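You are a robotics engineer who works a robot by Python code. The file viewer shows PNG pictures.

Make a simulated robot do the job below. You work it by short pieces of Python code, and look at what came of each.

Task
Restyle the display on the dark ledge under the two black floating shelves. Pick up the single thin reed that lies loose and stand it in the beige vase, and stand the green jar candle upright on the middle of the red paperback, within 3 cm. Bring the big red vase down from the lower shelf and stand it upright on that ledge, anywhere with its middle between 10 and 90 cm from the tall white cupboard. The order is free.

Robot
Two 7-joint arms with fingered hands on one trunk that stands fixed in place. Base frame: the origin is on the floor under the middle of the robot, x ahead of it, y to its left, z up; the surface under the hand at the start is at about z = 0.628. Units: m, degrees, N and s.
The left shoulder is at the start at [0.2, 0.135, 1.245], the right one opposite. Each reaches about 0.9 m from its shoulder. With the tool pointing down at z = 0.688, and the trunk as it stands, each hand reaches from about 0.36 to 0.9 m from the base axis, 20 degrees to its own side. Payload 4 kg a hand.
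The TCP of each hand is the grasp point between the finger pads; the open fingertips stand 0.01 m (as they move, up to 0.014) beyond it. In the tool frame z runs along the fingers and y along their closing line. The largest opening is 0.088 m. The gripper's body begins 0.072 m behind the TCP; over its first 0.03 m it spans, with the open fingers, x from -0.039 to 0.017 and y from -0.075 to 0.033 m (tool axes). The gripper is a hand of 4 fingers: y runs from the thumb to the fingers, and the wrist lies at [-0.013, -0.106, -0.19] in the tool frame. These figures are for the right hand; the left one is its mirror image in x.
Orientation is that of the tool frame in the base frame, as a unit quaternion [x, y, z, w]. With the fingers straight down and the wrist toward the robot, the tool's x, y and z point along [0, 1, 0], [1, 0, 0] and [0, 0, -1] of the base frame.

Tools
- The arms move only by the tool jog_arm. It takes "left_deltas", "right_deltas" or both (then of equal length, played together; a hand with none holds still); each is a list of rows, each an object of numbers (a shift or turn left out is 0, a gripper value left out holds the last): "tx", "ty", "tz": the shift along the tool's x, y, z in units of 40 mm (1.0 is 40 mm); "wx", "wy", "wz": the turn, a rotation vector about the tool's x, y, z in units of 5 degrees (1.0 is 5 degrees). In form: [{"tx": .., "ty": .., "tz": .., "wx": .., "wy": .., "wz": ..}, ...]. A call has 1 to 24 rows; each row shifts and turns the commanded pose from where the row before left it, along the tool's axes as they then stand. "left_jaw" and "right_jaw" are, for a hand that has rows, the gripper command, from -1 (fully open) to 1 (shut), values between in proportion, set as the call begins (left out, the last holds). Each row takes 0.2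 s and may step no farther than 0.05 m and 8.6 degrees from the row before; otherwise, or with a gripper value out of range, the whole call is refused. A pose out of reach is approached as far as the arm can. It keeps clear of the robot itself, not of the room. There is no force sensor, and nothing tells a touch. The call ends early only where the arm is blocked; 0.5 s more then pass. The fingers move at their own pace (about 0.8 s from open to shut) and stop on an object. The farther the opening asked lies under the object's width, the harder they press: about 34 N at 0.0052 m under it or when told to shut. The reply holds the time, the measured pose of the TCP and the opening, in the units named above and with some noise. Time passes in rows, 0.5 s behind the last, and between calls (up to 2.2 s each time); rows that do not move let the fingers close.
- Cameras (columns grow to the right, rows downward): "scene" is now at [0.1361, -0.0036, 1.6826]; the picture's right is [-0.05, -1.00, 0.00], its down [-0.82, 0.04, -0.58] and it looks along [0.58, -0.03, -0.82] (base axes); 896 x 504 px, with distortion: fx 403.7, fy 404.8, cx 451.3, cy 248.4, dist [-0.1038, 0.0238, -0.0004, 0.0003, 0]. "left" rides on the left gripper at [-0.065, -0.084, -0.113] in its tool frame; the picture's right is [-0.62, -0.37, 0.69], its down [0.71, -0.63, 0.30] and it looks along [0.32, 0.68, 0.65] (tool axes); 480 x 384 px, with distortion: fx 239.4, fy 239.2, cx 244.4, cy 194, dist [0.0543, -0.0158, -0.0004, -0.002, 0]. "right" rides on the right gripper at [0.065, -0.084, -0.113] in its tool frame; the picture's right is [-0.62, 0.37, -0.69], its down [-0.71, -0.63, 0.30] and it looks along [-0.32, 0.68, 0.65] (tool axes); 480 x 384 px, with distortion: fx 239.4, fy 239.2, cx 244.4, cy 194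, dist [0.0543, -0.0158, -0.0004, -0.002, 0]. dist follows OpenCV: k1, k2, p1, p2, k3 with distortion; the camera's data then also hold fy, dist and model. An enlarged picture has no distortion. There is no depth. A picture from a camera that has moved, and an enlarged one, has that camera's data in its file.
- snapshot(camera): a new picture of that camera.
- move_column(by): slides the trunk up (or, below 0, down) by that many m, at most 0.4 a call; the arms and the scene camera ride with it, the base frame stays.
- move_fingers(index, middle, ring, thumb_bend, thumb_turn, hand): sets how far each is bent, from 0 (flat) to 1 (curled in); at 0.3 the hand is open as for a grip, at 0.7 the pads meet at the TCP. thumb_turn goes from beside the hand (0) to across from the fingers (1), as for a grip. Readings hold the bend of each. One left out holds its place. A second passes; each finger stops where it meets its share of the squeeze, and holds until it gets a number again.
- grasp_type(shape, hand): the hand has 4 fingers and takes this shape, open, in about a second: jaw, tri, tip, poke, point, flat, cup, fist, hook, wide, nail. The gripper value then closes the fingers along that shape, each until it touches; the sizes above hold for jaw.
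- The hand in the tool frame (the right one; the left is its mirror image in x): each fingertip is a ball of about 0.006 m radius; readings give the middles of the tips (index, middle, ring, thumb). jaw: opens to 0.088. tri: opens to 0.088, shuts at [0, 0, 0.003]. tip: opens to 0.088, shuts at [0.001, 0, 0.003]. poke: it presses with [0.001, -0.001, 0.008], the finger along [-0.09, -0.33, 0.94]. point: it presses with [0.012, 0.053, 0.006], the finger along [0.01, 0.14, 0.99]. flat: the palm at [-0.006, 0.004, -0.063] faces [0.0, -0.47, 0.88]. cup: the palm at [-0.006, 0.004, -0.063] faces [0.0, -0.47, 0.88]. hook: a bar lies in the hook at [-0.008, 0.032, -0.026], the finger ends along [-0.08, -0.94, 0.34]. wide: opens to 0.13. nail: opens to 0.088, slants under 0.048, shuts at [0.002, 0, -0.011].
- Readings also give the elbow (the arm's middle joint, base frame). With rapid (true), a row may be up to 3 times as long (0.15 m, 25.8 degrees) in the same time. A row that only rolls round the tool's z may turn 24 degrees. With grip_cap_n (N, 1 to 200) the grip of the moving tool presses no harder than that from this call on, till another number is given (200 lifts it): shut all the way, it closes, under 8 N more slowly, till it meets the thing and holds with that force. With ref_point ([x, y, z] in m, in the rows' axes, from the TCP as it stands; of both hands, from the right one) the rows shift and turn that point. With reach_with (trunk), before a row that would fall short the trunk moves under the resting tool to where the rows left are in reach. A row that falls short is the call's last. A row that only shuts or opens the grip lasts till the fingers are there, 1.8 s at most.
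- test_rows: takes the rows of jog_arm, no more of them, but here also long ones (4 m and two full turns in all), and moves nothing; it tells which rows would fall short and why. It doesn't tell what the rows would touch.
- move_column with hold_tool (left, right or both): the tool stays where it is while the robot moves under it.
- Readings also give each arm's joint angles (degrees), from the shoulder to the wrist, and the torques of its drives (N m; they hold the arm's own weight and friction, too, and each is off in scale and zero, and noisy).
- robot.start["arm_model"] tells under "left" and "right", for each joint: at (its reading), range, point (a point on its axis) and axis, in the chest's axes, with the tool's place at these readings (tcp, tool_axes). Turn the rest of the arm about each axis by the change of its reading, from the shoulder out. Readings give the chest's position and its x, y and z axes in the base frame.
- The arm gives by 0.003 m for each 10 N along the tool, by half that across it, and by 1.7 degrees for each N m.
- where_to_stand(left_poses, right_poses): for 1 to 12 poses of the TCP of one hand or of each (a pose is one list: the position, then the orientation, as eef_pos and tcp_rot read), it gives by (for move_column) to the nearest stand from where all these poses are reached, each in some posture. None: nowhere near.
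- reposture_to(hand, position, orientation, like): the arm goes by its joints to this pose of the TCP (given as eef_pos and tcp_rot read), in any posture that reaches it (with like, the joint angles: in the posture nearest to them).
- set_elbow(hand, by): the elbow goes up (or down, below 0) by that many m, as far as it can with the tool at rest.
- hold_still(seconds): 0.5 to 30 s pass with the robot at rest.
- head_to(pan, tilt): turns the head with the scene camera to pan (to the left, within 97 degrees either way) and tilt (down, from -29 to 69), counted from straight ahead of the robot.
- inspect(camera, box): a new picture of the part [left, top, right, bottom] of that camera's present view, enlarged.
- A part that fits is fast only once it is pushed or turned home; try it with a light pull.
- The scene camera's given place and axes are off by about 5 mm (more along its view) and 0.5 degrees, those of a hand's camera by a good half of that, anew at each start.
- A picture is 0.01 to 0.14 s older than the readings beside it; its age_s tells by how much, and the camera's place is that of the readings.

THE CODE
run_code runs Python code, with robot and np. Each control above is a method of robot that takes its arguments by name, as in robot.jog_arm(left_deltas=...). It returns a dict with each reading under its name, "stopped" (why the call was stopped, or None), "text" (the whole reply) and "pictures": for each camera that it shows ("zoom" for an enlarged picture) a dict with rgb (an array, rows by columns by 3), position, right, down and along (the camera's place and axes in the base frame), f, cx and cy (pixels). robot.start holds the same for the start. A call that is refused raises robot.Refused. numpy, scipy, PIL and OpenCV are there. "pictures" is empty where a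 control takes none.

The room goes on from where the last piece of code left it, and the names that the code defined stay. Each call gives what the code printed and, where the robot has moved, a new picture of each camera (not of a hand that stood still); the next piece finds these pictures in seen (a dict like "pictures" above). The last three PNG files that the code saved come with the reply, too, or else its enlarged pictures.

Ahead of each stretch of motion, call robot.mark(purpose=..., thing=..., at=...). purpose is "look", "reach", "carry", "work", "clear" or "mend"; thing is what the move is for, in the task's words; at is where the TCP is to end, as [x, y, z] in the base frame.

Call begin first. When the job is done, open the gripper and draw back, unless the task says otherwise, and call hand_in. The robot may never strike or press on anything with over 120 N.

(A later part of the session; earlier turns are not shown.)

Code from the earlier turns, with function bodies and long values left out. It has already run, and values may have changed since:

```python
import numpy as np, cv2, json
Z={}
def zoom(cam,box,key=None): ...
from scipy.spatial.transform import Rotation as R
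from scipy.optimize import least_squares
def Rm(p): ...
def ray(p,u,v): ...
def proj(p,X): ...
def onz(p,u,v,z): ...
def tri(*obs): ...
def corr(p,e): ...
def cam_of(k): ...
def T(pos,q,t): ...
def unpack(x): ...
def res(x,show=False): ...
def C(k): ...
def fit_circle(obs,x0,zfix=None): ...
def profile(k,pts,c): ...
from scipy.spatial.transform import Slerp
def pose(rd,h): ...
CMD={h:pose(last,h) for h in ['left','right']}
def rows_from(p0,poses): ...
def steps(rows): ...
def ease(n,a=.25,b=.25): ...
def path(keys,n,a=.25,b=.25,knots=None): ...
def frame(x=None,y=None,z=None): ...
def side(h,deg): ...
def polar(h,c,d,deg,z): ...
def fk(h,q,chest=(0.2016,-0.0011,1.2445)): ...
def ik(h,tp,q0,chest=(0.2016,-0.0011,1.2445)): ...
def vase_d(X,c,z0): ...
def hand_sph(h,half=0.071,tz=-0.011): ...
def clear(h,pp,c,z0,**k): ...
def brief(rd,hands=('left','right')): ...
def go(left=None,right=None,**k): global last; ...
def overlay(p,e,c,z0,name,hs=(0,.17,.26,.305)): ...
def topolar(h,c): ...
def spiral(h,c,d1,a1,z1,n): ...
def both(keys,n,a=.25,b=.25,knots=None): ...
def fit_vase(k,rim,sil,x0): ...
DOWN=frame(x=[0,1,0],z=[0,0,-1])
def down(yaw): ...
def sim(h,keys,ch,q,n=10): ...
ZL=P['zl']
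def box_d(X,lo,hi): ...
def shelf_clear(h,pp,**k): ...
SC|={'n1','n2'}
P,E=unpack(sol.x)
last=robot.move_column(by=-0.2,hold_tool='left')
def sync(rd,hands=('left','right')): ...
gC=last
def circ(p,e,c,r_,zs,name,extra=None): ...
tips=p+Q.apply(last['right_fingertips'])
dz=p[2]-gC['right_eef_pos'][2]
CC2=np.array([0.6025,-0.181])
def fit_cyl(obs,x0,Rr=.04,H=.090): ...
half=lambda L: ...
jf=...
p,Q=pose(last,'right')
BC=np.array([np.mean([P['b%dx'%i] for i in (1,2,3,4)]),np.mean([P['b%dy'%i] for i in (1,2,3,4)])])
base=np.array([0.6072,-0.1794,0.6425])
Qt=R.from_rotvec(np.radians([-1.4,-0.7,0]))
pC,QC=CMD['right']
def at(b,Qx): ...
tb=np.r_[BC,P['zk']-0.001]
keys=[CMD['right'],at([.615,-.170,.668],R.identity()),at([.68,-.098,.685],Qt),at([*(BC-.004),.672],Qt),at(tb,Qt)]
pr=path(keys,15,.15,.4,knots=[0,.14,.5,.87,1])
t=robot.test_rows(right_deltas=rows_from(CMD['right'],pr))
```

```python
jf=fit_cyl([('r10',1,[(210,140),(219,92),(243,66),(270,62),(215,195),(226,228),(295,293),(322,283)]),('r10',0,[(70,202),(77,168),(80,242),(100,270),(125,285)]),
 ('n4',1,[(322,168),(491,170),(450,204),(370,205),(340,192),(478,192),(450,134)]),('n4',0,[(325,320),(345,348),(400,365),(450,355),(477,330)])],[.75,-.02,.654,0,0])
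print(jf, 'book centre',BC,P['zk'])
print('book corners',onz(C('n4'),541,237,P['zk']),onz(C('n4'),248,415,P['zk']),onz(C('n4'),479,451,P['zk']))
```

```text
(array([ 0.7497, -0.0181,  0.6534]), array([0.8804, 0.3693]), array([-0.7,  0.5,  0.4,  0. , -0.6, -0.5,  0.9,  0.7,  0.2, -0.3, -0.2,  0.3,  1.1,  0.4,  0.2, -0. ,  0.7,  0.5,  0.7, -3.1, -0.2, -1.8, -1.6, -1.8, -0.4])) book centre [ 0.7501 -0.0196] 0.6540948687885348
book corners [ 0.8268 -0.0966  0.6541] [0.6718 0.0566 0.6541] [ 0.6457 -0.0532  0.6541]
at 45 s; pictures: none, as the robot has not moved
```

```python
robot.mark(purpose='clear',thing='green jar candle',at=[0.744,-0.014,0.785])
go(right=[CMD['right']],right_jaw=-0.85); print(last['right_fingertips'])
zoom('scene',[390,100,550,240],'n5'); SC.add('n5')
sync(last,['right']); pC,QC=CMD['right']
RG=np.array([0.620,-0.298,0.680])
keys=[CMD['right'],(pC+[0,0,.04],QC),(pC+[-.02,-.035,.068],down(17)),(np.array([.635,-.24,.755]),down(3)),(RG,DOWN)]
pr=path(keys,16,.15,.3); print(np.array([p for p,_ in pr]).round(3).T)
S=hand_sph('right',half=.066)
def cyl_d(X,c,r_,z0,z1): return np.hypot(np.maximum(0,np.hypot(X[:,0]-c[0],X[:,1]-c[1])-r_),np.maximum(0,np.maximum(z0-X[:,2],X[:,2]-z1)))
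BV=np.array([0.8147,-0.3362])
print('jar',np.array([np.min(cyl_d(Q.apply(S[:,:3])+p,BC,.04,.654,.744)-S[:,3]) for p,Q in pr]).round(3))
print('beige',np.array([np.min(cyl_d(Q.apply(S[:,:3])+p,BV,.053,.628,.834)-S[:,3]) for p,Q in pr]).round(3))
print(robot.test_rows(right_deltas=rows_from(CMD['right'],pr))['text'])
```

```text
t 46.8 stopped None chest [0.2005, 0.0014, 0.6452]
right [ 0.7459 -0.0124  0.7196] err mm [ 1.6  1.3 -3.8] deg [0.1 0.1 0.4] open 0.1216 wide bend [0.18, 0.19, 0.17, 0.0, 1.0]
   q [1.9, 17.3, 15.0, 92.1, 0.1, 34.1, -9.9] tau [-0.16, -9.95, 0.72, -5.12, 0.04, -0.6, 0.11] elb [0.3418, -0.1315, 0.9822]
[[0.0053, 0.0661, -0.0071], [-0.0088, 0.0661, -0.0073], [-0.0236, 0.0663, -0.0103], [-0.0008, -0.0674, -0.0096]]
[[ 0.746  0.746  0.737  0.722  0.709  0.694  0.679  0.665  0.653  0.642  0.634  0.628  0.624  0.622  0.621  0.62 ]
 [-0.012 -0.012 -0.028 -0.054 -0.08  -0.108 -0.137 -0.166 -0.194 -0.22  -0.242 -0.262 -0.277 -0.288 -0.295 -0.298]
 [ 0.734  0.758  0.78   0.788  0.786  0.784  0.78   0.775  0.769  0.762  0.754  0.738  0.717  0.699  0.686  0.68 ]]
jar [0.017 0.029 0.042 0.048 0.047 0.052 0.07  0.096 0.123 0.151 0.175 0.196 0.212 0.224 0.231 0.234]
beige [0.221 0.227 0.217 0.2   0.184 0.162 0.14  0.117 0.099 0.085 0.076 0.071 0.07  0.07  0.07  0.07 ]
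every row is in reach
right fingertips at the last pose, as now bent (base frame): [[0.685, -0.294, 0.69], [0.685, -0.308, 0.69], [0.685, -0.322, 0.693], [0.552, -0.298, 0.691]]
at 47 s; pictures: scene, right, 088_zoom.png
```

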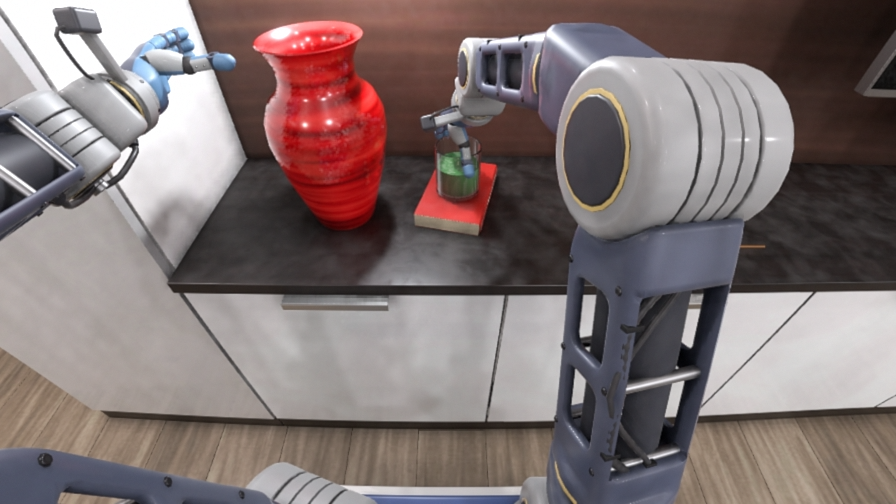

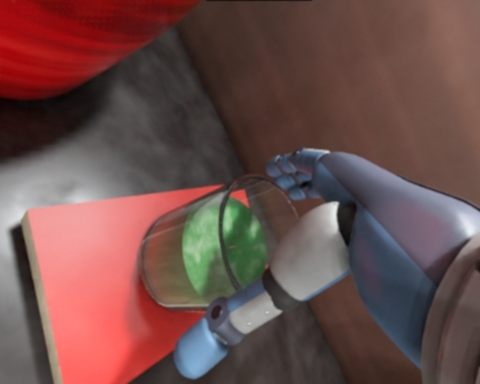

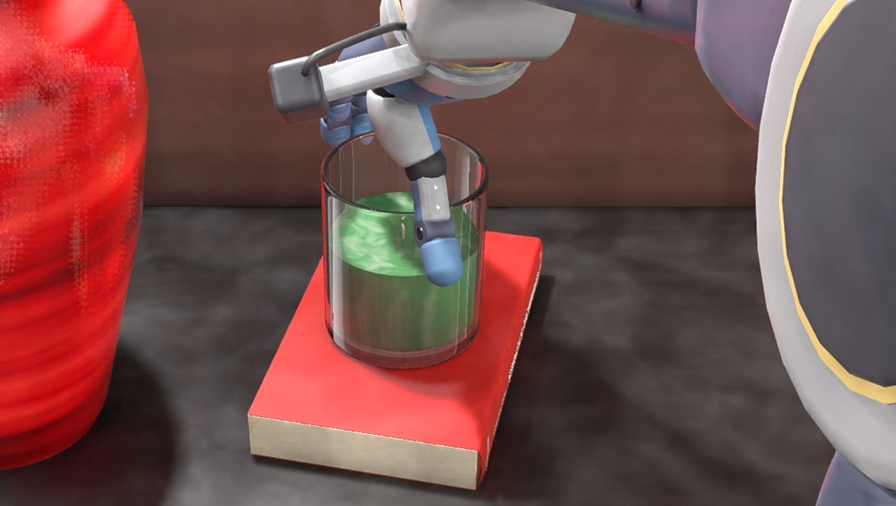

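```python
robot.mark(purpose='reach',thing='thin reed',at=[0.620,-0.298,0.625])
go(right=pr)
last=robot.grasp_type(shape='nail',hand='right'); brief(last,['right']); print(last['right_fingertips'])
zoom('scene',[570,170,790,300],'n6'); SC.add('n6')
```

```text
t 50.4 stopped None chest [0.2004, 0.0013, 0.6452]
right [ 0.6181 -0.2968  0.6814] err mm [-1.9  1.2  1.4] deg [-0.2 -0.2 -0.1] open 0.1216 wide bend [0.18, 0.19, 0.17, 0.0, 1.0]
   q [27.0, 3.9, -2.1, 116.5, 35.0, 30.8, -55.0] tau [0.11, -6.31, 0.16, -4.98, 0.17, -0.46, 0.14] elb [0.2533, -0.1645, 1.002]
t 51.3 stopped None chest [0.2004, 0.0013, 0.6452]
right [ 0.6183 -0.2967  0.6818] err mm [-1.7  1.3  1.8] deg [-0.3 -0.2 -0. ] open 0.0836 nail bend [0.3, 0.9, 0.91, 0.28, 0.97]
   q [27.0, 3.9, -2.1, 116.4, 34.9, 30.8, -54.9] tau [-0.12, -6.78, 0.31, -4.72, 0.15, -0.4, 0.14] elb [0.2533, -0.1645, 1.002]
[[-0.0004, 0.0505, 0.0018], [-0.008, -0.0026, -0.0356], [-0.0208, -0.0051, -0.0405], [0.0022, -0.0516, 0.0006]]
at 51 s; pictures: scene, right, 093_zoom.png
```

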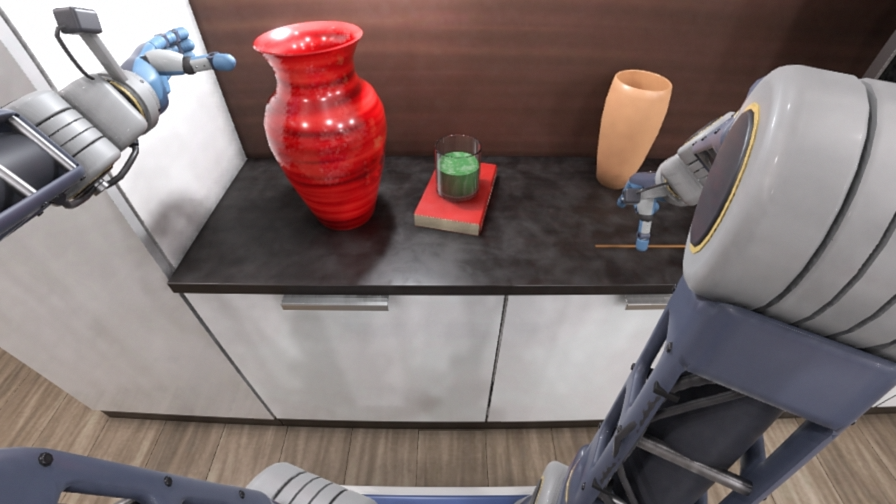

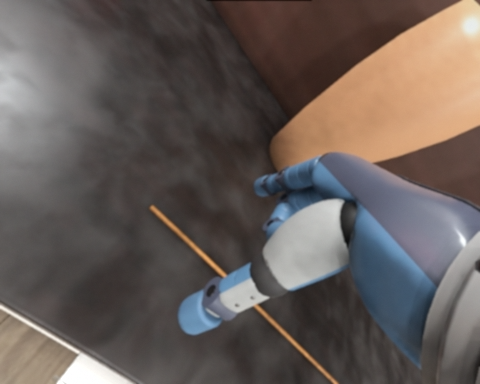

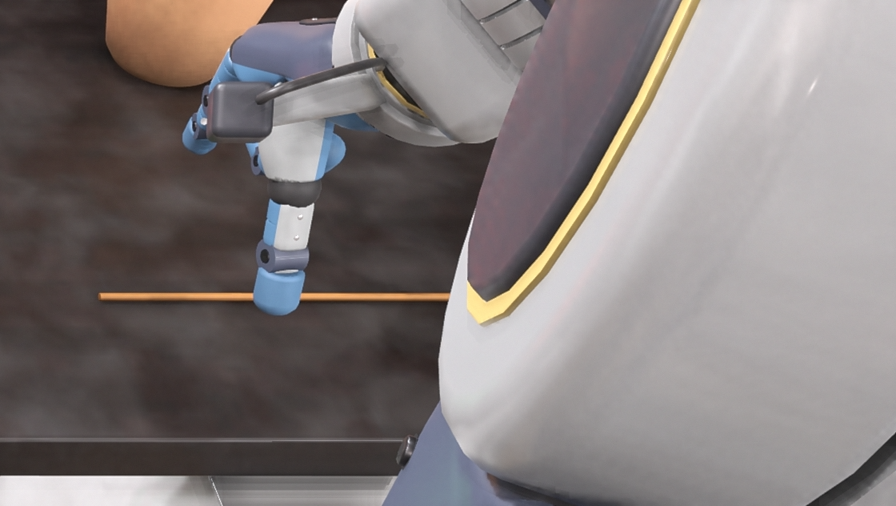

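```python
def reed_line(p,e,z,roi=None):
    im=p['rgb'].astype(float); w=np.clip(im[...,0]-im[...,2]-45,0,None)*(im[...,1]>im[...,2]+12); q=corr(p,e)
    vs,us=np.nonzero(w); X=[]
    for u,v in zip(us,vs):
        x=onz(q,u,v,z)
        if abs(x[0]-.62)<.012 and -.58<x[1]<-.23: X.append([*x,w[v,u]])
    X=np.array(X); co=np.polyfit(X[:,1]+.298,X[:,0],1,w=np.sqrt(X[:,3])); rs=X[:,0]-np.polyval(co,X[:,1]+.298)
    return dict(x=co[1].round(4),slope=co[0].round(4),ymax=X[:,1].max().round(4),ymin=X[:,1].min().round(4),width=(np.percentile(rs,98)-np.percentile(rs,2)).round(4))
for z in (.628,.630,.632): print(z,reed_line(seen['right'],E['right'],z),reed_line(Z['n6'],E['scene'],z),reed_line(Z['r6'],E['right'],z))
p,Q=pose(last,'right'); tips=p+Q.apply(last['right_fingertips']); print(proj(C('n6'),tips[[0,3]]),proj(corr(seen['right'],E['right']),tips[[0,3]]))
print(8/Z['n6']['f']*np.linalg.norm(Z['n6']['position']-np.array([.62,-.28,.63])))
```

```text
0.628 {'x': np.float64(0.6241), 'slope': np.float64(0.0036), 'ymax': np.float64(-0.2495), 'ymin': np.float64(-0.5294), 'width': np.float64(0.0053)} {'x': np.float64(0.6218), 'slope': np.float64(0.0146), 'ymax': np.float64(-0.2487), 'ymin': np.float64(-0.456), 'width': np.float64(0.0207)} {'x': np.float64(0.6205), 'slope': np.float64(-0.0004), 'ymax': np.float64(-0.2305), 'ymin': np.float64(-0.4046), 'width': np.float64(0.0043)}
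0.63 {'x': np.float64(0.623), 'slope': np.float64(0.0036), 'ymax': np.float64(-0.2493), 'ymin': np.float64(-0.5258), 'width': np.float64(0.0052)} {'x': np.float64(0.6197), 'slope': np.float64(0.0072), 'ymax': np.float64(-0.2476), 'ymin': np.float64(-0.4565), 'width': np.float64(0.0206)} {'x': np.float64(0.6199), 'slope': np.float64(-0.0004), 'ymax': np.float64(-0.2302), 'ymin': np.float64(-0.4035), 'width': np.float64(0.0043)}
0.632 {'x': np.float64(0.6219), 'slope': np.float64(0.0036), 'ymax': np.float64(-0.249), 'ymin': np.float64(-0.5222), 'width': np.float64(0.0052)} {'x': np.float64(0.6175), 'slope': np.float64(-0.0017), 'ymax': np.float64(-0.2466), 'ymin': np.float64(-0.4564), 'width': np.float64(0.0209)} {'x': np.float64(0.6194), 'slope': np.float64(-0.0004), 'ymax': np.float64(-0.2302), 'ymin': np.float64(-0.4024), 'width': np.float64(0.0043)}
[[205.8243 142.1714]
 [277.7391 296.6843]] [[259.4913 192.6273]
 [191.1349 317.0941]]
0.003950671891142396
at 51 s; pictures: none, as the robot has not moved
```

```python
sync(last,['right'])
go(right=path([CMD['right'],(np.array([0.6205,-0.298,0.641]),DOWN)],5,.3,.3),right_jaw=0.66); print(last['right_fingertips'])
zoom('right',[150,170,310,330],'r11'); zoom('scene',[585,190,705,270],'n7'); SC.add('n7')
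p,Q=pose(last,'right'); tips=p+Q.apply(last['right_fingertips']); print(tips)
```

```text
t 52.8 stopped None chest [0.2004, 0.0013, 0.6452]
right [ 0.6213 -0.2985  0.6416] err mm [ 0.8 -0.5  0.6] deg [ 0.2 -0.  -0. ] open 0.0183 nail bend [0.73, 0.93, 0.95, 0.5, 1.0]
   q [28.8, 7.8, -0.7, 119.8, 43.9, 25.7, -65.0] tau [0.46, -7.53, 0.45, -4.29, 0.19, -0.42, 0.1] elb [0.2764, -0.1768, 0.9986]
[[0.003, 0.0114, -0.0108], [-0.0076, -0.0026, -0.0407], [-0.0219, -0.0062, -0.0472], [0.002, -0.0172, -0.0117]]
[[ 0.6327 -0.2955  0.6524]
 [ 0.6187 -0.3062  0.6823]
 [ 0.6151 -0.3205  0.6887]
 [ 0.6041 -0.2965  0.6533]]
at 53 s; pictures: scene, right, 096_zoom.png, 097_zoom.png
```

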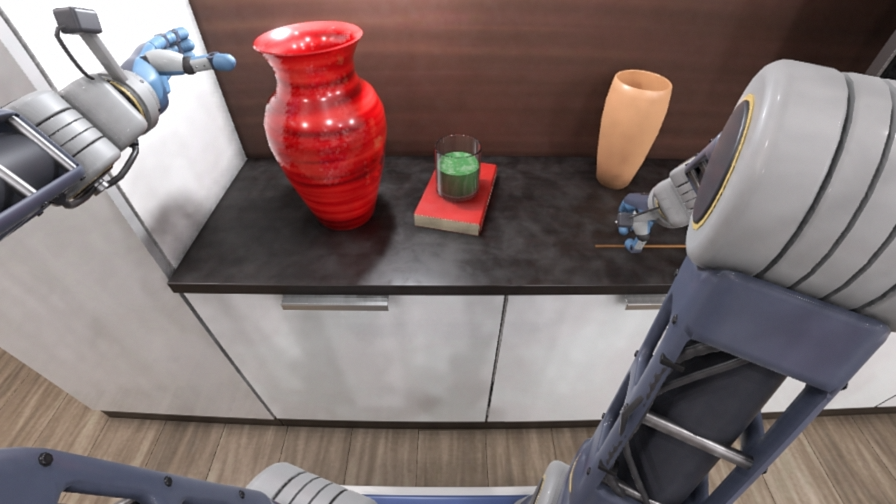

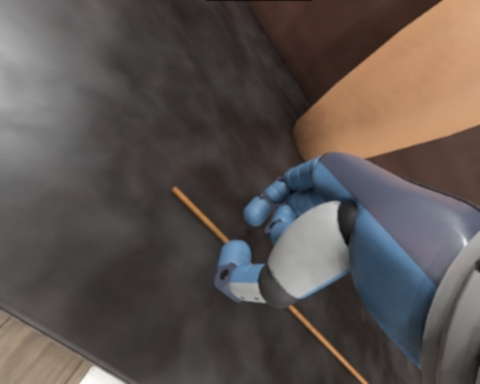

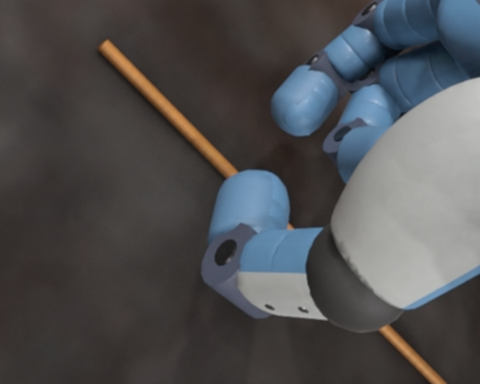

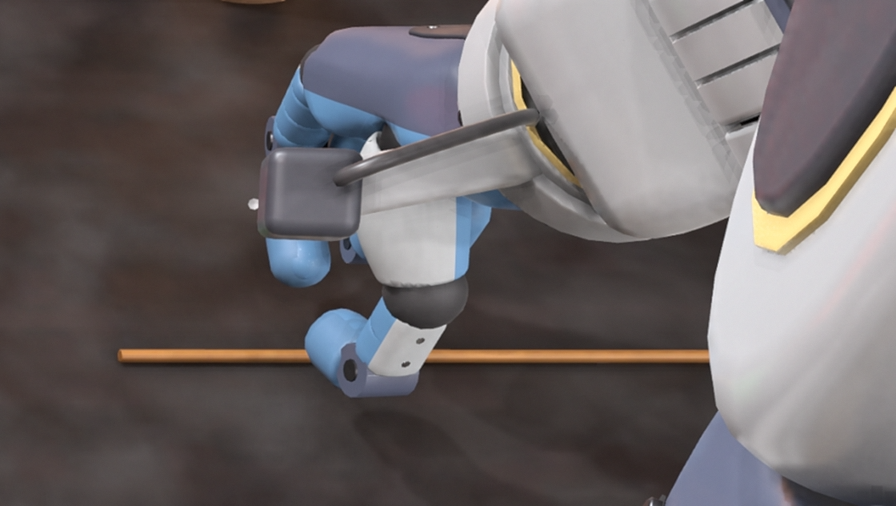

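```python
print('pred r11',proj(C('r11'),tips[[0,3]]),'pred n7',proj(C('n7'),tips[[0,3]]))
print('index',tri((C('r11'),298,110),(C('n7'),300,259)),'thumb',tri((C('r11'),252,199),(C('n7'),334,338)))
print('reed end',tri((C('r11'),104,45),(C('n7'),119,356)))
for z in (.628,.630,.632): print(z,reed_line(Z['r11'],E['right'],z),onz(C('n7'),280,356,z))
Z['r12']=Z['r11']
print('reed end, hand cam only',tri((C('r11'),104,45),(C('r6'),252,191)))
```

```text
pred r11 [[290.5452 111.2832]
 [252.9215 198.4642]] pred n7 [[302.4284 261.5384]
 [341.3047 332.3454]]
index (array([ 0.6421, -0.301 ,  0.6451]), [0.0009, 0.0009]) thumb (array([ 0.6057, -0.2972,  0.6501]), [0.001, 0.001])
reed end (array([ 0.6262, -0.252 ,  0.623 ]), [0.0002, 0.0002])
0.628 {'x': np.float64(0.6226), 'slope': np.float64(0.0028), 'ymax': np.float64(-0.2507), 'ymin': np.float64(-0.4166), 'width': np.float64(0.0043)} [ 0.6213 -0.2933  0.628 ]
0.63 {'x': np.float64(0.6212), 'slope': np.float64(0.0028), 'ymax': np.float64(-0.2504), 'ymin': np.float64(-0.4138), 'width': np.float64(0.0042)} [ 0.6192 -0.2921  0.63  ]
0.632 {'x': np.float64(0.6198), 'slope': np.float64(0.0028), 'ymax': np.float64(-0.2501), 'ymin': np.float64(-0.4109), 'width': np.float64(0.0042)} [ 0.6171 -0.2909  0.632 ]
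reed end, hand cam only (array([ 0.6202, -0.2506,  0.631 ]), [0.0004, 0.0004])
at 53 s; pictures: none, as the robot has not moved
```

```python
b4=last
go(right=path([CMD['right'],(CMD['right'][0]+[0.002,0,-0.0205],DOWN)],4,.2,.6)); print(last['right_fingertips'])
p,Q=pose(last,'right'); tips=p+Q.apply(last['right_fingertips']); print(tips[[0,3]])
zoom('right',[150,170,310,330],'r11'); zoom('scene',[585,190,705,270],'n7')
```

```text
t 53.8 stopped None chest [0.2004, 0.0013, 0.6453]
right [ 0.6233 -0.3014  0.6233] err mm [ 0.8 -3.4  2.8] deg [0.2 0.  0. ] open 0.0148 nail bend [0.72, 0.93, 0.95, 0.5, 1.0]
   q [30.2, 9.8, 0.8, 121.2, 48.9, 23.2, -70.7] tau [0.69, -5.92, 0.44, -3.6, 0.01, -0.29, 0.05] elb [0.2819, -0.1838, 0.9969]
[[0.0021, 0.0152, -0.0108], [-0.0072, -0.0027, -0.0382], [-0.0207, -0.0063, -0.0459], [0.0024, -0.0153, -0.0124]]
[[ 0.6385 -0.2993  0.6341]
 [ 0.608  -0.299   0.6357]]
at 54 s; pictures: scene, right, 100_zoom.png, 101_zoom.png
```

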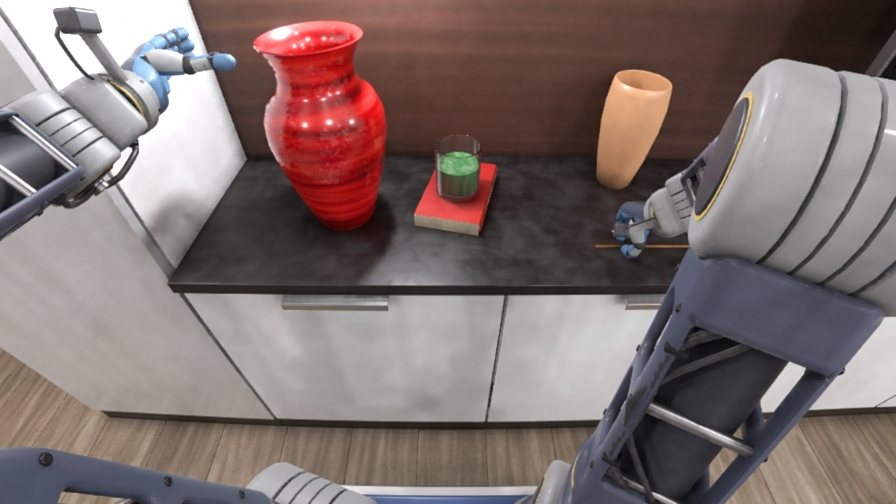

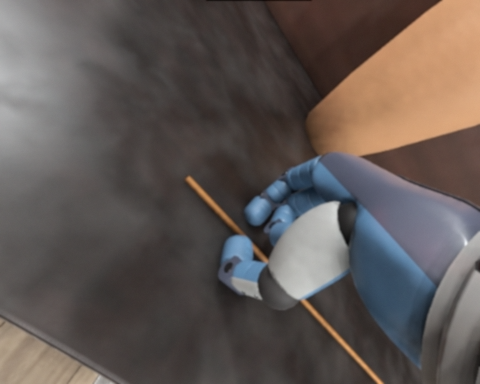

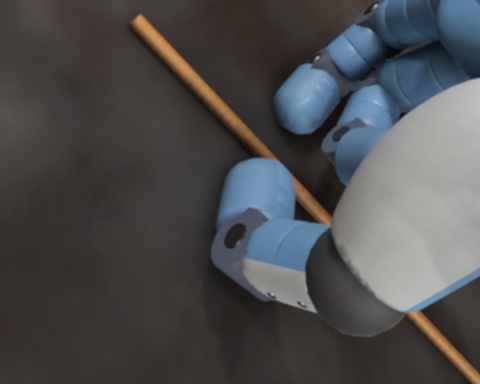

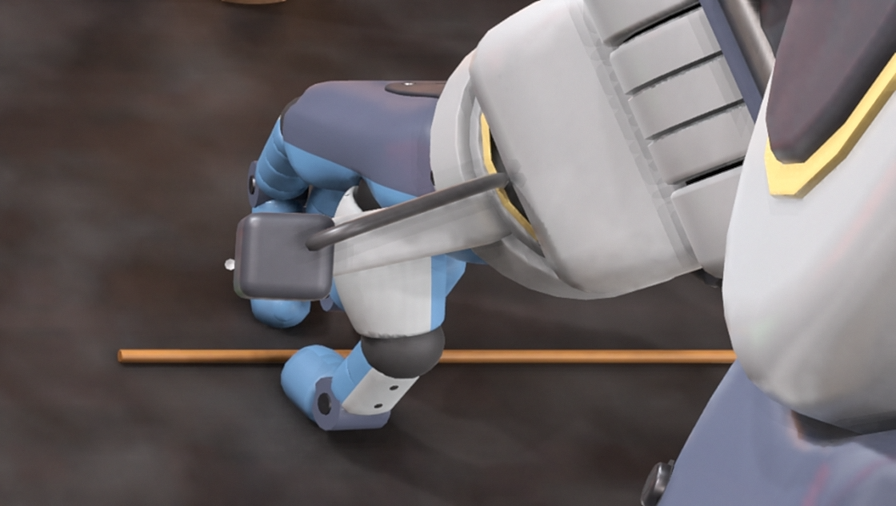

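```python
go(right=[CMD['right']],right_jaw=1,grip_cap_n=5); print(last['right_fingertips'])
p,Q=pose(last,'right'); tips=p+Q.apply(last['right_fingertips']); print(tips[[0,3]])
zoom('right',[150,170,310,330],'r11'); zoom('scene',[585,190,705,270],'n7')
```

```text
t 54.5 stopped None chest [0.2004, 0.0013, 0.6452]
right [ 0.6236 -0.3017  0.6232] err mm [ 1.1 -3.7  2.7] deg [ 0.2 -0.3 -0.1] open 0.0059 nail bend [0.75, 0.93, 0.95, 0.52, 1.0]
   q [30.2, 9.8, 0.8, 121.1, 49.0, 23.2, -70.7] tau [0.21, -6.14, 0.3, -3.17, 0.04, -0.19, 0.06] elb [0.2835, -0.1828, 0.9935]
[[0.0024, 0.0068, -0.0113], [-0.0072, -0.0027, -0.0382], [-0.0207, -0.0063, -0.0459], [0.0027, -0.008, -0.0114]]
[[ 0.6303 -0.2993  0.6345]
 [ 0.6155 -0.299   0.6346]]
at 55 s; pictures: scene, right, 104_zoom.png, 105_zoom.png
```

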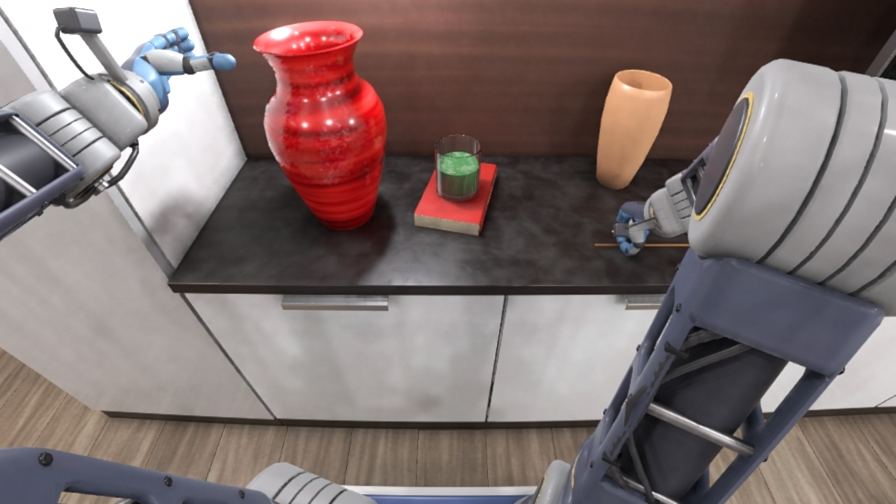

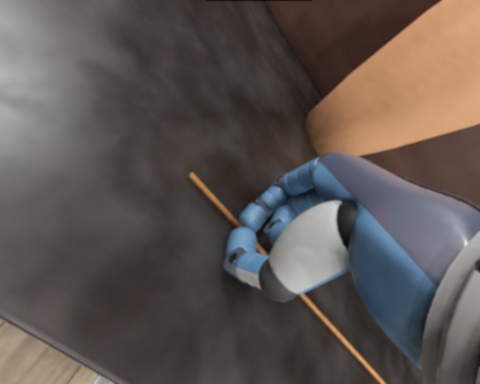

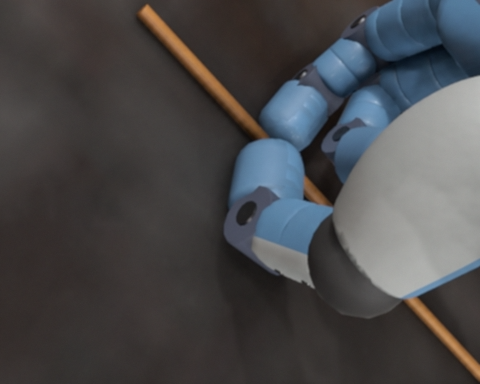

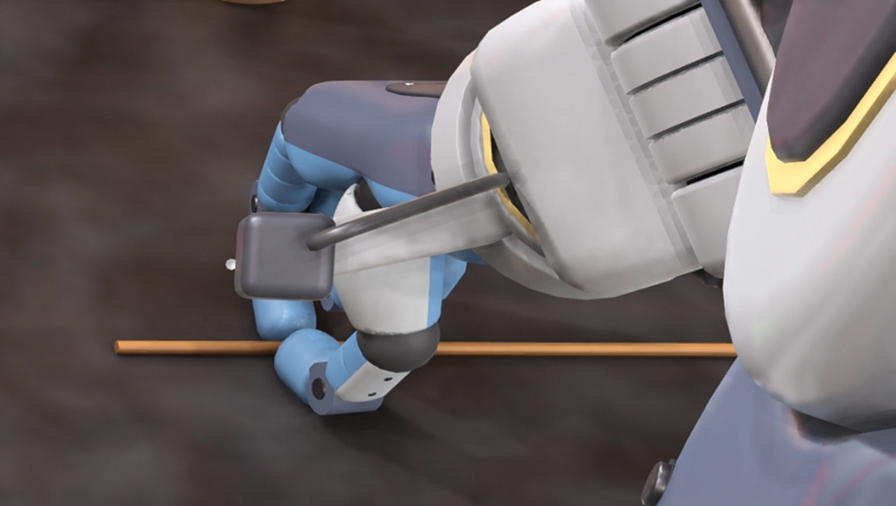

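```python
robot.mark(purpose='carry',thing='thin reed',at=[0.815,-0.336,0.90])
p0=CMD['right'][0]
go(right=[(p0+[0,0,.008*i],DOWN) for i in range(1,6)]); print(last['right_fingertips'])
zoom('right',[150,150,400,384],'r13'); zoom('scene',[570,170,790,300],'n8'); SC.add('n8')
```

```text
t 56.1 stopped None chest [0.2004, 0.0013, 0.6452]
right [ 0.6239 -0.3018  0.662 ] err mm [ 1.4 -3.8  1.5] deg [ 0.2 -0.2  0. ] open 0.0009 nail bend [0.76, 0.99, 1.0, 0.52, 1.0]
   q [27.7, 6.3, -1.8, 117.5, 39.3, 28.5, -59.8] tau [-0.35, -6.56, 0.11, -4.69, 0.08, -0.32, 0.15] elb [0.266, -0.1732, 0.9982]
[[0.0042, 0.005, -0.0109], [-0.0069, -0.0022, -0.0481], [-0.0217, -0.0052, -0.0533], [0.0021, -0.0064, -0.0126]]
at 56 s; pictures: scene, right, 108_zoom.png, 109_zoom.png
```

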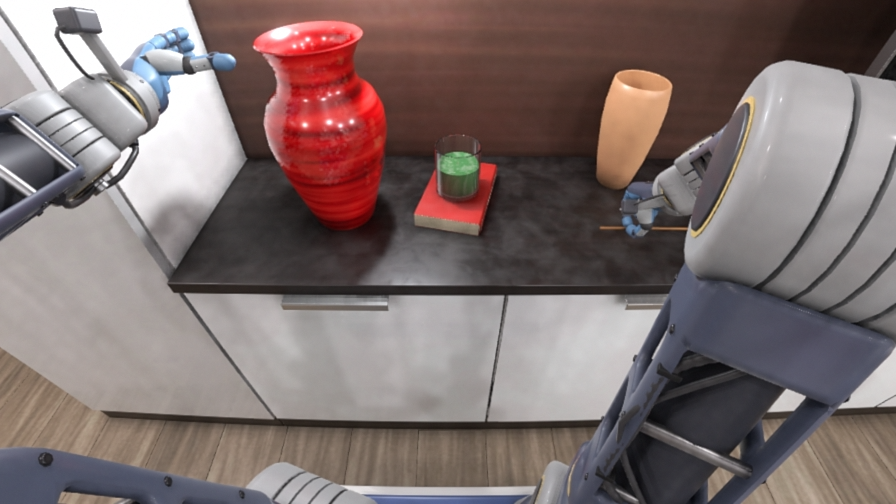

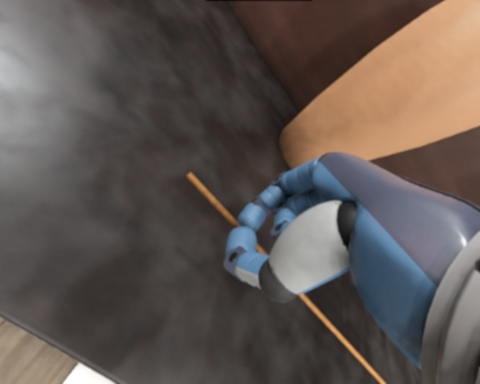

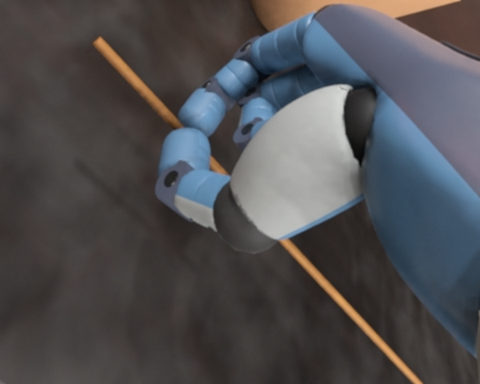

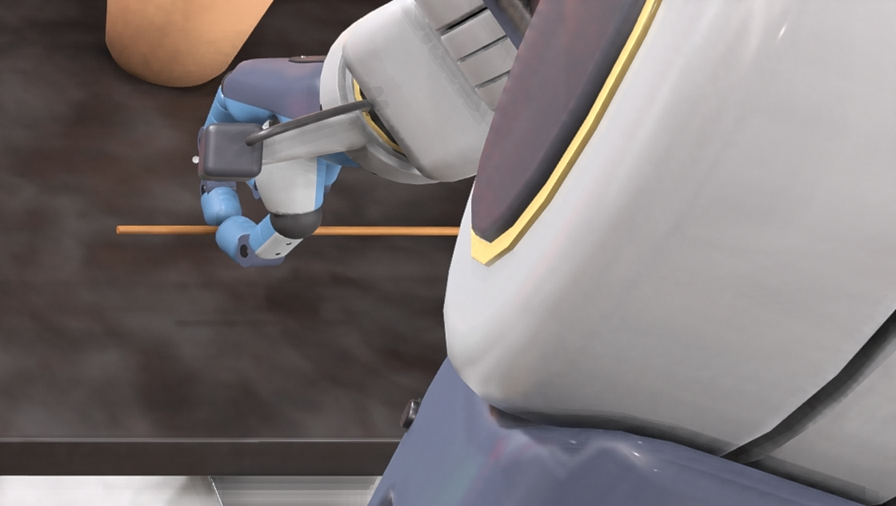

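```python
def plane(p,a,b):
    o,d1=ray(p,*a); _,d2=ray(p,*b); n=np.cross(d1,d2); n/=np.linalg.norm(n); return n,n@o
def line2(pa,pb):
    d=np.cross(pa[0],pb[0]); d/=np.linalg.norm(d); return d
p,Q=pose(last,'right')
pa=plane(C('r13'),(97,40),(419,383)); pb=plane(C('n8'),(117,230),(455,231)); print('angle between planes',np.degrees(np.arccos(abs(pa[0]@pb[0]))))
print('dir tool',Q.inv().apply(line2(pa,pb)))
print('end tool',Q.inv().apply(tri((C('r13'),97,40),(C('n8'),117,230))[0]-p))
RT=np.array([0.052,0,-0.007]); RB=np.array([-0.259,-0.001,-0.007])
print(proj(C('r13'),p+Q.apply([RT,RT*.3+RB*.7])),proj(C('n8'),p+Q.apply([RT,RT*.55+RB*.45])))
sync(last,['right'])
PSI=38; Qv=side('right',PSI); sl=Slerp([0,1],R.concatenate([DOWN,Qv]))
def by_tip(tip,Qx): return np.array(tip)-Qx.apply(RB),Qx
over=by_tip([*BV,0.862],Qv)
keys=[CMD['right'],(np.array([.645,-.315,.88]),sl(.42)),(np.array([.725,-.335,1.095]),sl(.92)),over]
pr=path(keys,22,.2,.25,knots=[0,.40,.82,1]); print(steps(rows_from(CMD['right'],pr)))
tt=np.linspace(0,1,30)[:,None]; q=last['right_joint angles']
for i,(pp_,QQ) in enumerate(pr):
    X=pp_+QQ.apply(RT*(1-tt)+RB*tt); q,pts,e=ik('right',(pp_,QQ),q,last['chest position'])
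    print(i,pp_.round(3),'tip',X[-1].round(3),'vase',cyl_d(X,BV,.053,.628,.834).min().round(3),q.round(0),pts[3].round(2))
print(shelf_clear('right',pr,half=.02).min(),robot.test_rows(right_deltas=rows_from(CMD['right'],pr))['text'])
```

```text
angle between planes 8.77771969273831
dir tool [-1.      0.006   0.0056]
end tool [ 0.0517  0.006  -0.0003]
[[ 96.7041  45.662 ]
 [389.4745 357.7468]] [[122.5491 225.4846]
 [440.6997 227.0537]]
(np.float64(0.0352), np.float64(6.69))
0 [ 0.624 -0.302  0.669] tip [ 0.62  -0.561  0.67 ] vase 0.138 [ 28.   7.  -2. 116.  40.  30. -60.] [ 0.27 -0.17  1.  ]
1 [ 0.624 -0.303  0.683] tip [ 0.616 -0.562  0.674] vase 0.139 [ 29.   6.  -2. 115.  41.  32. -59.] [ 0.26 -0.17  1.  ]
2 [ 0.625 -0.304  0.704] tip [ 0.61  -0.561  0.68 ] vase 0.139 [ 30.   5.  -3. 113.  43.  36. -57.] [ 0.26 -0.17  1.  ]
3 [ 0.627 -0.305  0.732] tip [ 0.603 -0.56   0.688] vase 0.138 [ 31.   4.  -4. 110.  46.  41. -54.] [ 0.25 -0.17  1.  ]
4 [ 0.629 -0.307  0.763] tip [ 0.598 -0.556  0.696] vase 0.136 [ 32.   3.  -5. 107.  48.  45. -51.] [ 0.24 -0.17  1.  ]
5 [ 0.633 -0.309  0.793] tip [ 0.594 -0.549  0.704] vase 0.132 [ 33.   3.  -5. 104.  50.  49. -47.] [ 0.24 -0.17  1.  ]
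6 [ 0.637 -0.311  0.823] tip [ 0.592 -0.541  0.713] vase 0.128 [ 34.   3.  -6. 101.  53.  52. -43.] [ 0.24 -0.17  1.  ]
7 [ 0.641 -0.313  0.853] tip [ 0.592 -0.531  0.722] vase 0.127 [ 35.   3.  -7.  98.  56.  55. -38.] [ 0.24 -0.17  1.  ]
8 [ 0.645 -0.315  0.882] tip [ 0.594 -0.519  0.731] vase 0.13 [ 35.   3.  -7.  94.  58.  57. -33.] [ 0.24 -0.17  1.  ]
9 [ 0.651 -0.318  0.913] tip [ 0.598 -0.504  0.741] vase 0.135 [ 36.   3.  -8.  91.  61.  58. -27.] [ 0.24 -0.17  1.  ]
10 [ 0.658 -0.321  0.947] tip [ 0.605 -0.487  0.755] vase 0.139 [ 36.   4.  -8.  87.  64.  59. -21.] [ 0.24 -0.17  1.  ]
11 [ 0.667 -0.325  0.981] tip [ 0.616 -0.469  0.772] vase 0.14 [ 36.   4.  -8.  83.  66.  59. -14.] [ 0.25 -0.18  1.  ]
12 [ 0.677 -0.328  1.014] tip [ 0.63  -0.449  0.789] vase 0.136 [36.  5. -8. 79. 68. 58. -7.] [ 0.25 -0.18  1.  ]
13 [ 0.689 -0.331  1.044] tip [ 0.648 -0.428  0.807] vase 0.124 [36.  7. -8. 75. 70. 56. -0.] [ 0.26 -0.18  1.  ]
14 [ 0.702 -0.333  1.069] tip [ 0.669 -0.406  0.822] vase 0.104 [35.  8. -8. 71. 72. 53.  6.] [ 0.27 -0.19  1.  ]
15 [ 0.717 -0.335  1.088] tip [ 0.693 -0.381  0.835] vase 0.077 [34.  9. -7. 69. 73. 48. 12.] [ 0.27 -0.19  1.  ]
16 [ 0.735 -0.335  1.101] tip [ 0.717 -0.364  0.844] vase 0.049 [32. 11. -7. 66. 73. 45. 17.] [ 0.28 -0.19  0.99]
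17 [ 0.759 -0.335  1.11 ] tip [ 0.745 -0.355  0.852] vase 0.026 [30. 14. -7. 60. 71. 42. 22.] [ 0.3  -0.2   0.99]
18 [ 0.783 -0.334  1.116] tip [ 0.772 -0.348  0.858] vase 0.024 [28. 18. -7. 55. 68. 41. 27.] [ 0.33 -0.21  0.98]
19 [ 0.802 -0.334  1.119] tip [ 0.793 -0.342  0.86 ] vase 0.026 [27. 21. -8. 49. 67. 39. 31.] [ 0.34 -0.21  0.97]
20 [ 0.814 -0.333  1.121] tip [ 0.807 -0.338  0.862] vase 0.028 [26. 24. -8. 46. 65. 39. 34.] [ 0.36 -0.22  0.96]
21 [ 0.821 -0.333  1.121] tip [ 0.815 -0.336  0.862] vase 0.028 [25. 25. -9. 44. 65. 39. 36.] [ 0.36 -0.22  0.96]
0.12431003031161997 every row is in reach
right fingertips at the last pose, as now bent (base frame): [[0.816, -0.341, 1.123], [0.782, -0.359, 1.113], [0.776, -0.359, 1.099], [0.808, -0.332, 1.122]]
at 56 s; pictures: scene
```

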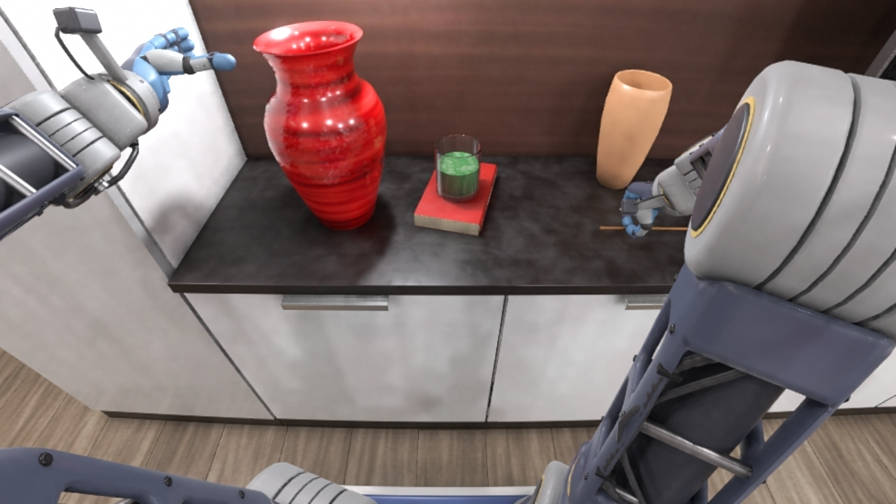

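```python
robot.mark(purpose='carry',thing='thin reed',at=[0.83,-0.325,0.895])
go(right=pr); print(last['right_fingertips'])
zoom('scene',[560,0,760,200],'n9'); SC.add('n9'); zoom('right',[280,230,480,384],'r14')
```

```text
t 61.0 stopped None chest [0.2005, 0.0013, 0.6452]
right [ 0.8206 -0.3307  1.1188] err mm [-0.2  2.  -2.2] deg [-0.1  0.4  0.1] open 0.0011 nail bend [0.76, 0.99, 1.0, 0.53, 1.0]
   q [24.5, 24.1, -9.7, 45.2, 65.0, 38.6, 35.3] tau [0.43, -10.89, 0.24, -4.62, 0.36, -0.68, 0.05] elb [0.3598, -0.2149, 0.9599]
[[0.0042, 0.005, -0.0109], [-0.0069, -0.0022, -0.0481], [-0.0217, -0.0052, -0.0533], [0.0021, -0.0064, -0.0126]]
at 61 s; pictures: scene, right, 114_zoom.png, 115_zoom.png
```

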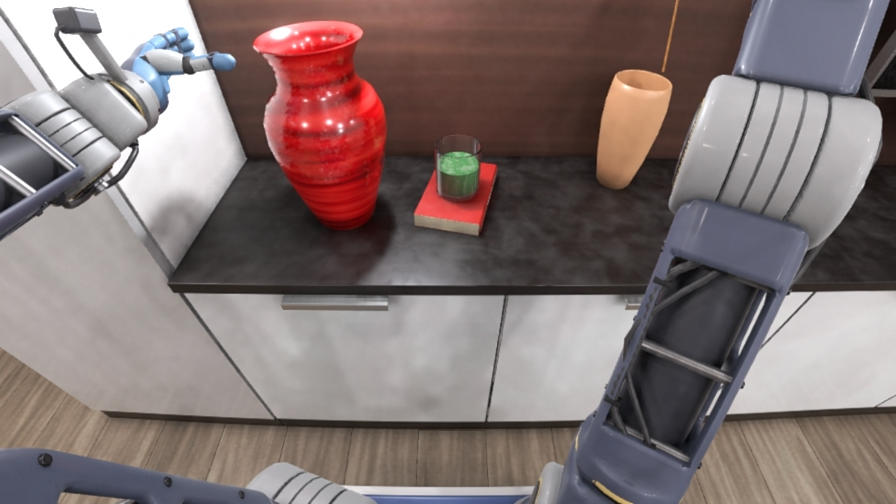

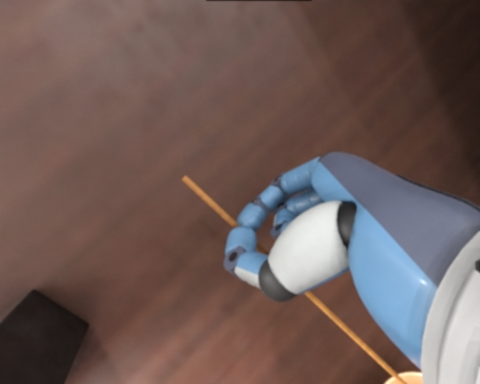

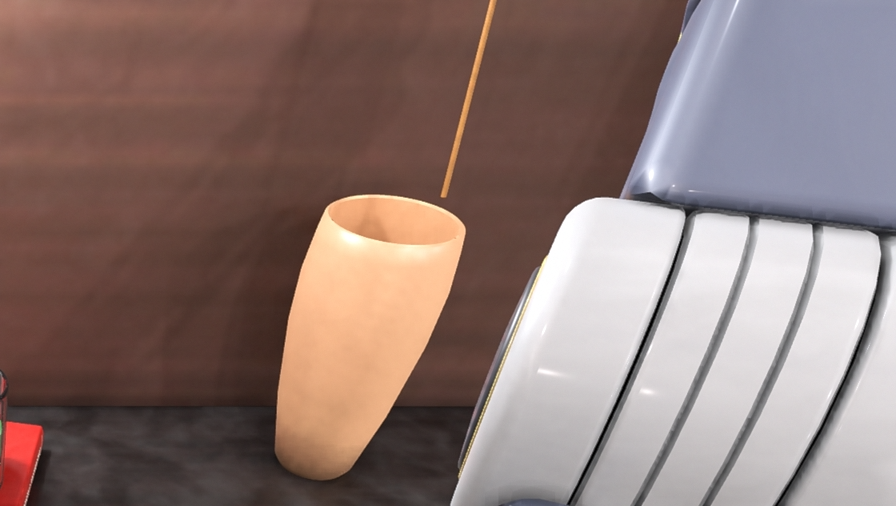

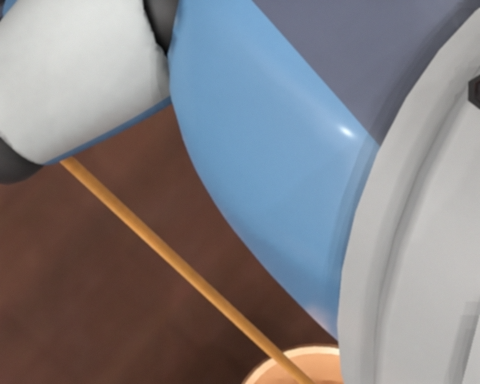

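```python
Z['r15']=seen['right']; p,Q=pose(last,'right')
pa=plane(C('r14'),(66,161),(309,383)); pa2=plane(C('r15'),(185,178),(404,383))
o,d=ray(C('n9'),444,196); pinch=p+Q.apply([.003,0,-.007])
for n_,c_ in (pa,pa2):
    X=o+d*(c_-n_@o)/(n_@d); print('tip',X,'len from pinch',np.linalg.norm(X-pinch),'tool',Q.inv().apply(X-p),'off mouth',X[:2]-BV,'inc',np.degrees(np.arcsin(abs(n_@d))))
pb=plane(C('n9'),(444,196),(493,0)); dd=line2(pa2,pb); print('dir tool',Q.inv().apply(dd),dd)
print('pinch to planes',pa[0]@pinch-pa[1],pa2[0]@pinch-pa2[1],pb[0]@pinch-pb[1])
print('beige',fit_circle([('n9',[(326,210),(465,231),(380,195),(410,245),(345,198),(430,204),(450,241),(350,234)])],[.81,-.33,.045],0.8337))
```

```text
tip [ 0.7917 -0.3532  0.8598] len from pinch 0.26374460866590105 tool [-0.2593  0.0005 -0.0349] off mouth [-0.023 -0.017] inc 25.894672145252965
tip [ 0.7906 -0.3526  0.8602] len from pinch 0.26340457154422137 tool [-0.2589 -0.0007 -0.0354] off mouth [-0.0241 -0.0164] inc 25.44104908717855
dir tool [0.9906 0.0266 0.1339] [0.1284 0.0641 0.9897]
pinch to planes -0.0004067286125238878 0.0007063528722101031 0.003467027743494125
beige (array([ 0.8189, -0.3373,  0.0472]), array([ 0.1,  1. ,  0. , -1.2, -0.7,  0.1, -0.6,  1.3]))
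at 61 s; pictures: none, as the robot has not moved
```

```python
RB=np.array([-0.259,0,-0.035]); RT=np.array([0.053,0,-0.0015]); BV=np.array([0.8158,-0.3365]); sync(last,['right'])
def Qr(psi,pitch): 
    Q0=side('right',psi); return Q0*R.from_euler('y',-pitch,degrees=True)
print(Qr(45,3).apply([0,0,1]))
zdir=np.array([np.cos(np.radians(45)),np.sin(np.radians(45))])
keys=[CMD['right'],by_tip([*(BV-.008*zdir),.845],Qr(39,0)),by_tip([*(BV-.006*zdir),.76],Qr(42,1)),by_tip([*(BV-.004*zdir),.637],Qr(45,3))]
pr=path(keys,15,.15,.4,knots=[0,.13,.48,1]); print(steps(rows_from(CMD['right'],pr)))
S=hand_sph('right',half=.02); q=last['right_joint angles']
for i,(pp_,QQ) in enumerate(pr):
    a_,b_=pp_+QQ.apply(RT),pp_+QQ.apply(RB); s_=np.clip((.8337-b_[2])/(a_[2]-b_[2]),0,1); X=b_+s_*(a_-b_); q,pts,e=ik('right',(pp_,QQ),q,last['chest position']); H=QQ.apply(S[:,:3])+pp_
    print(i,pp_.round(3),'tip',b_.round(3),'off at rim',np.linalg.norm(X[:2]-BV).round(3),'hand-vase',np.min(cyl_d(H,BV,.05,.628,.834)-S[:,3]).round(3),'wall',np.min(P['xw']-H[:,0]-S[:,3]).round(3),q.round(0))
t=robot.test_rows(right_deltas=rows_from(CMD['right'],pr))['text']; print(t)
```

```text
[ 0.7061  0.7061 -0.0523]
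(np.float64(0.0231), np.float64(0.76))
0 [ 0.827 -0.327  1.115] tip [ 0.798 -0.349  0.857] off at rim 0.022 hand-vase 0.233 wall 0.063 [ 24.  25. -10.  44.  65.  38.  35.]
1 [ 0.837 -0.321  1.106] tip [ 0.809 -0.343  0.848] off at rim 0.009 hand-vase 0.222 wall 0.053 [24. 26. -9. 45. 66. 37. 33.]
2 [ 0.839 -0.318  1.092] tip [ 0.811 -0.341  0.833] off at rim 0.007 hand-vase 0.208 wall 0.051 [24. 25. -6. 50. 69. 35. 28.]
3 [ 0.839 -0.317  1.072] tip [ 0.811 -0.341  0.813] off at rim 0.004 hand-vase 0.188 wall 0.049 [26. 23. -4. 56. 74. 34. 21.]
4 [ 0.84  -0.316  1.049] tip [ 0.811 -0.341  0.79 ] off at rim 0.001 hand-vase 0.165 wall 0.048 [27. 22. -1. 61. 79. 33. 13.]
5 [ 0.841 -0.315  1.026] tip [ 0.811 -0.341  0.767] off at rim 0.002 hand-vase 0.143 wall 0.048 [29. 22.  2. 66. 84. 33.  5.]
6 [ 0.842 -0.313  1.005] tip [ 0.812 -0.341  0.747] off at rim 0.005 hand-vase 0.123 wall 0.046 [30. 22.  3. 70. 89. 32. -2.]
7 [ 0.843 -0.312  0.985] tip [ 0.812 -0.34   0.727] off at rim 0.009 hand-vase 0.103 wall 0.045 [31. 22.  4. 73. 94. 33. -8.]
8 [ 0.844 -0.31   0.964] tip [ 0.812 -0.34   0.707] off at rim 0.013 hand-vase 0.083 wall 0.044 [ 32.  22.   5.  76.  98.  33. -14.]
9 [ 0.845 -0.309  0.944] tip [ 0.812 -0.34   0.687] off at rim 0.017 hand-vase 0.063 wall 0.043 [ 32.  23.   6.  79. 102.  34. -19.]
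10 [ 0.845 -0.308  0.927] tip [ 0.812 -0.34   0.67 ] off at rim 0.02 hand-vase 0.047 wall 0.042 [ 32.  23.   6.  81. 105.  35. -23.]
11 [ 0.846 -0.307  0.914] tip [ 0.813 -0.34   0.657] off at rim 0.023 hand-vase 0.034 wall 0.041 [ 32.  24.   6.  83. 107.  35. -26.]
12 [ 0.847 -0.306  0.904] tip [ 0.813 -0.339  0.647] off at rim 0.025 hand-vase 0.024 wall 0.04 [ 32.  24.   6.  84. 108.  36. -29.]
13 [ 0.847 -0.305  0.897] tip [ 0.813 -0.339  0.64 ] off at rim 0.027 hand-vase 0.018 wall 0.04 [ 32.  24.   7.  84. 109.  36. -30.]
14 [ 0.847 -0.305  0.894] tip [ 0.813 -0.339  0.637] off at rim 0.028 hand-vase 0.015 wall 0.04 [ 32.  24.   7.  85. 110.  37. -31.]
every row is in reach
right fingertips at the last pose, as now bent (base frame): [[0.845, -0.316, 0.899], [0.813, -0.338, 0.89], [0.807, -0.339, 0.876], [0.836, -0.308, 0.897]]
at 61 s; pictures: scene
```

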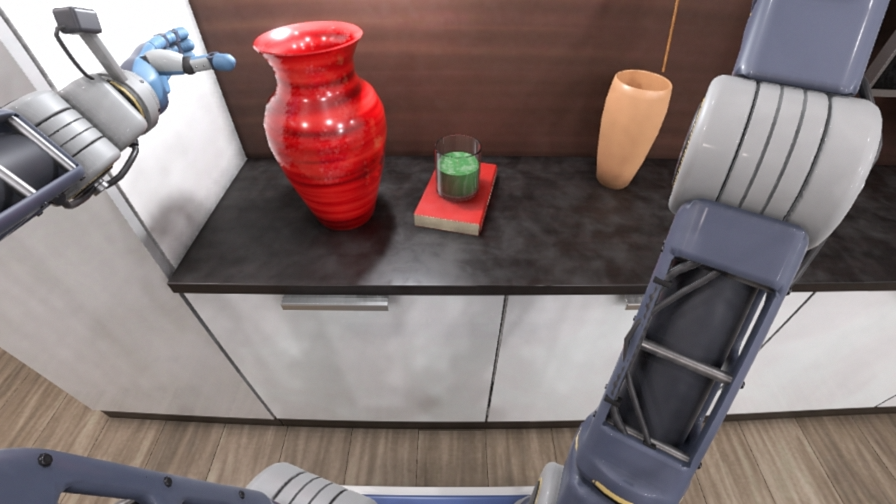

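```python
keys=[CMD['right'],by_tip([*(BV-.008*zdir),.845],Qr(39,0)),by_tip([*(BV-.006*zdir),.76],Qr(42,1.5)),by_tip([*(BV-.004*zdir),.638],Qr(45,5))]
pr=path(keys,15,.15,.4,knots=[0,.13,.48,1])
robot.mark(purpose='carry',thing='thin reed',at=[float(x) for x in pr[-1][0].round(3)])
go(right=pr); print(last['right_fingertips'])
zoom('scene',[560,0,760,200],'n10'); SC.add('n10')
```

```text
t 64.2 stopped None chest [0.2018, -0.001, 0.6441]
right [ 0.8552 -0.299   0.8956] err mm [ 1.6 -0.3  2.6] deg [ 0.3 -0.  -0.1] open 0.0011 nail bend [0.76, 0.99, 1.0, 0.53, 1.0]
   q [33.2, 24.4, 9.4, 83.0, 105.7, 33.3, -28.3] tau [-0.36, -11.36, 0.8, -5.17, 0.24, 0.12, 0.1] elb [0.3562, -0.2307, 0.9565]
[[0.0042, 0.005, -0.0109], [-0.0069, -0.0022, -0.0481], [-0.0217, -0.0052, -0.0533], [0.0021, -0.0064, -0.0126]]
at 64 s; pictures: scene, right, 120_zoom.png
```

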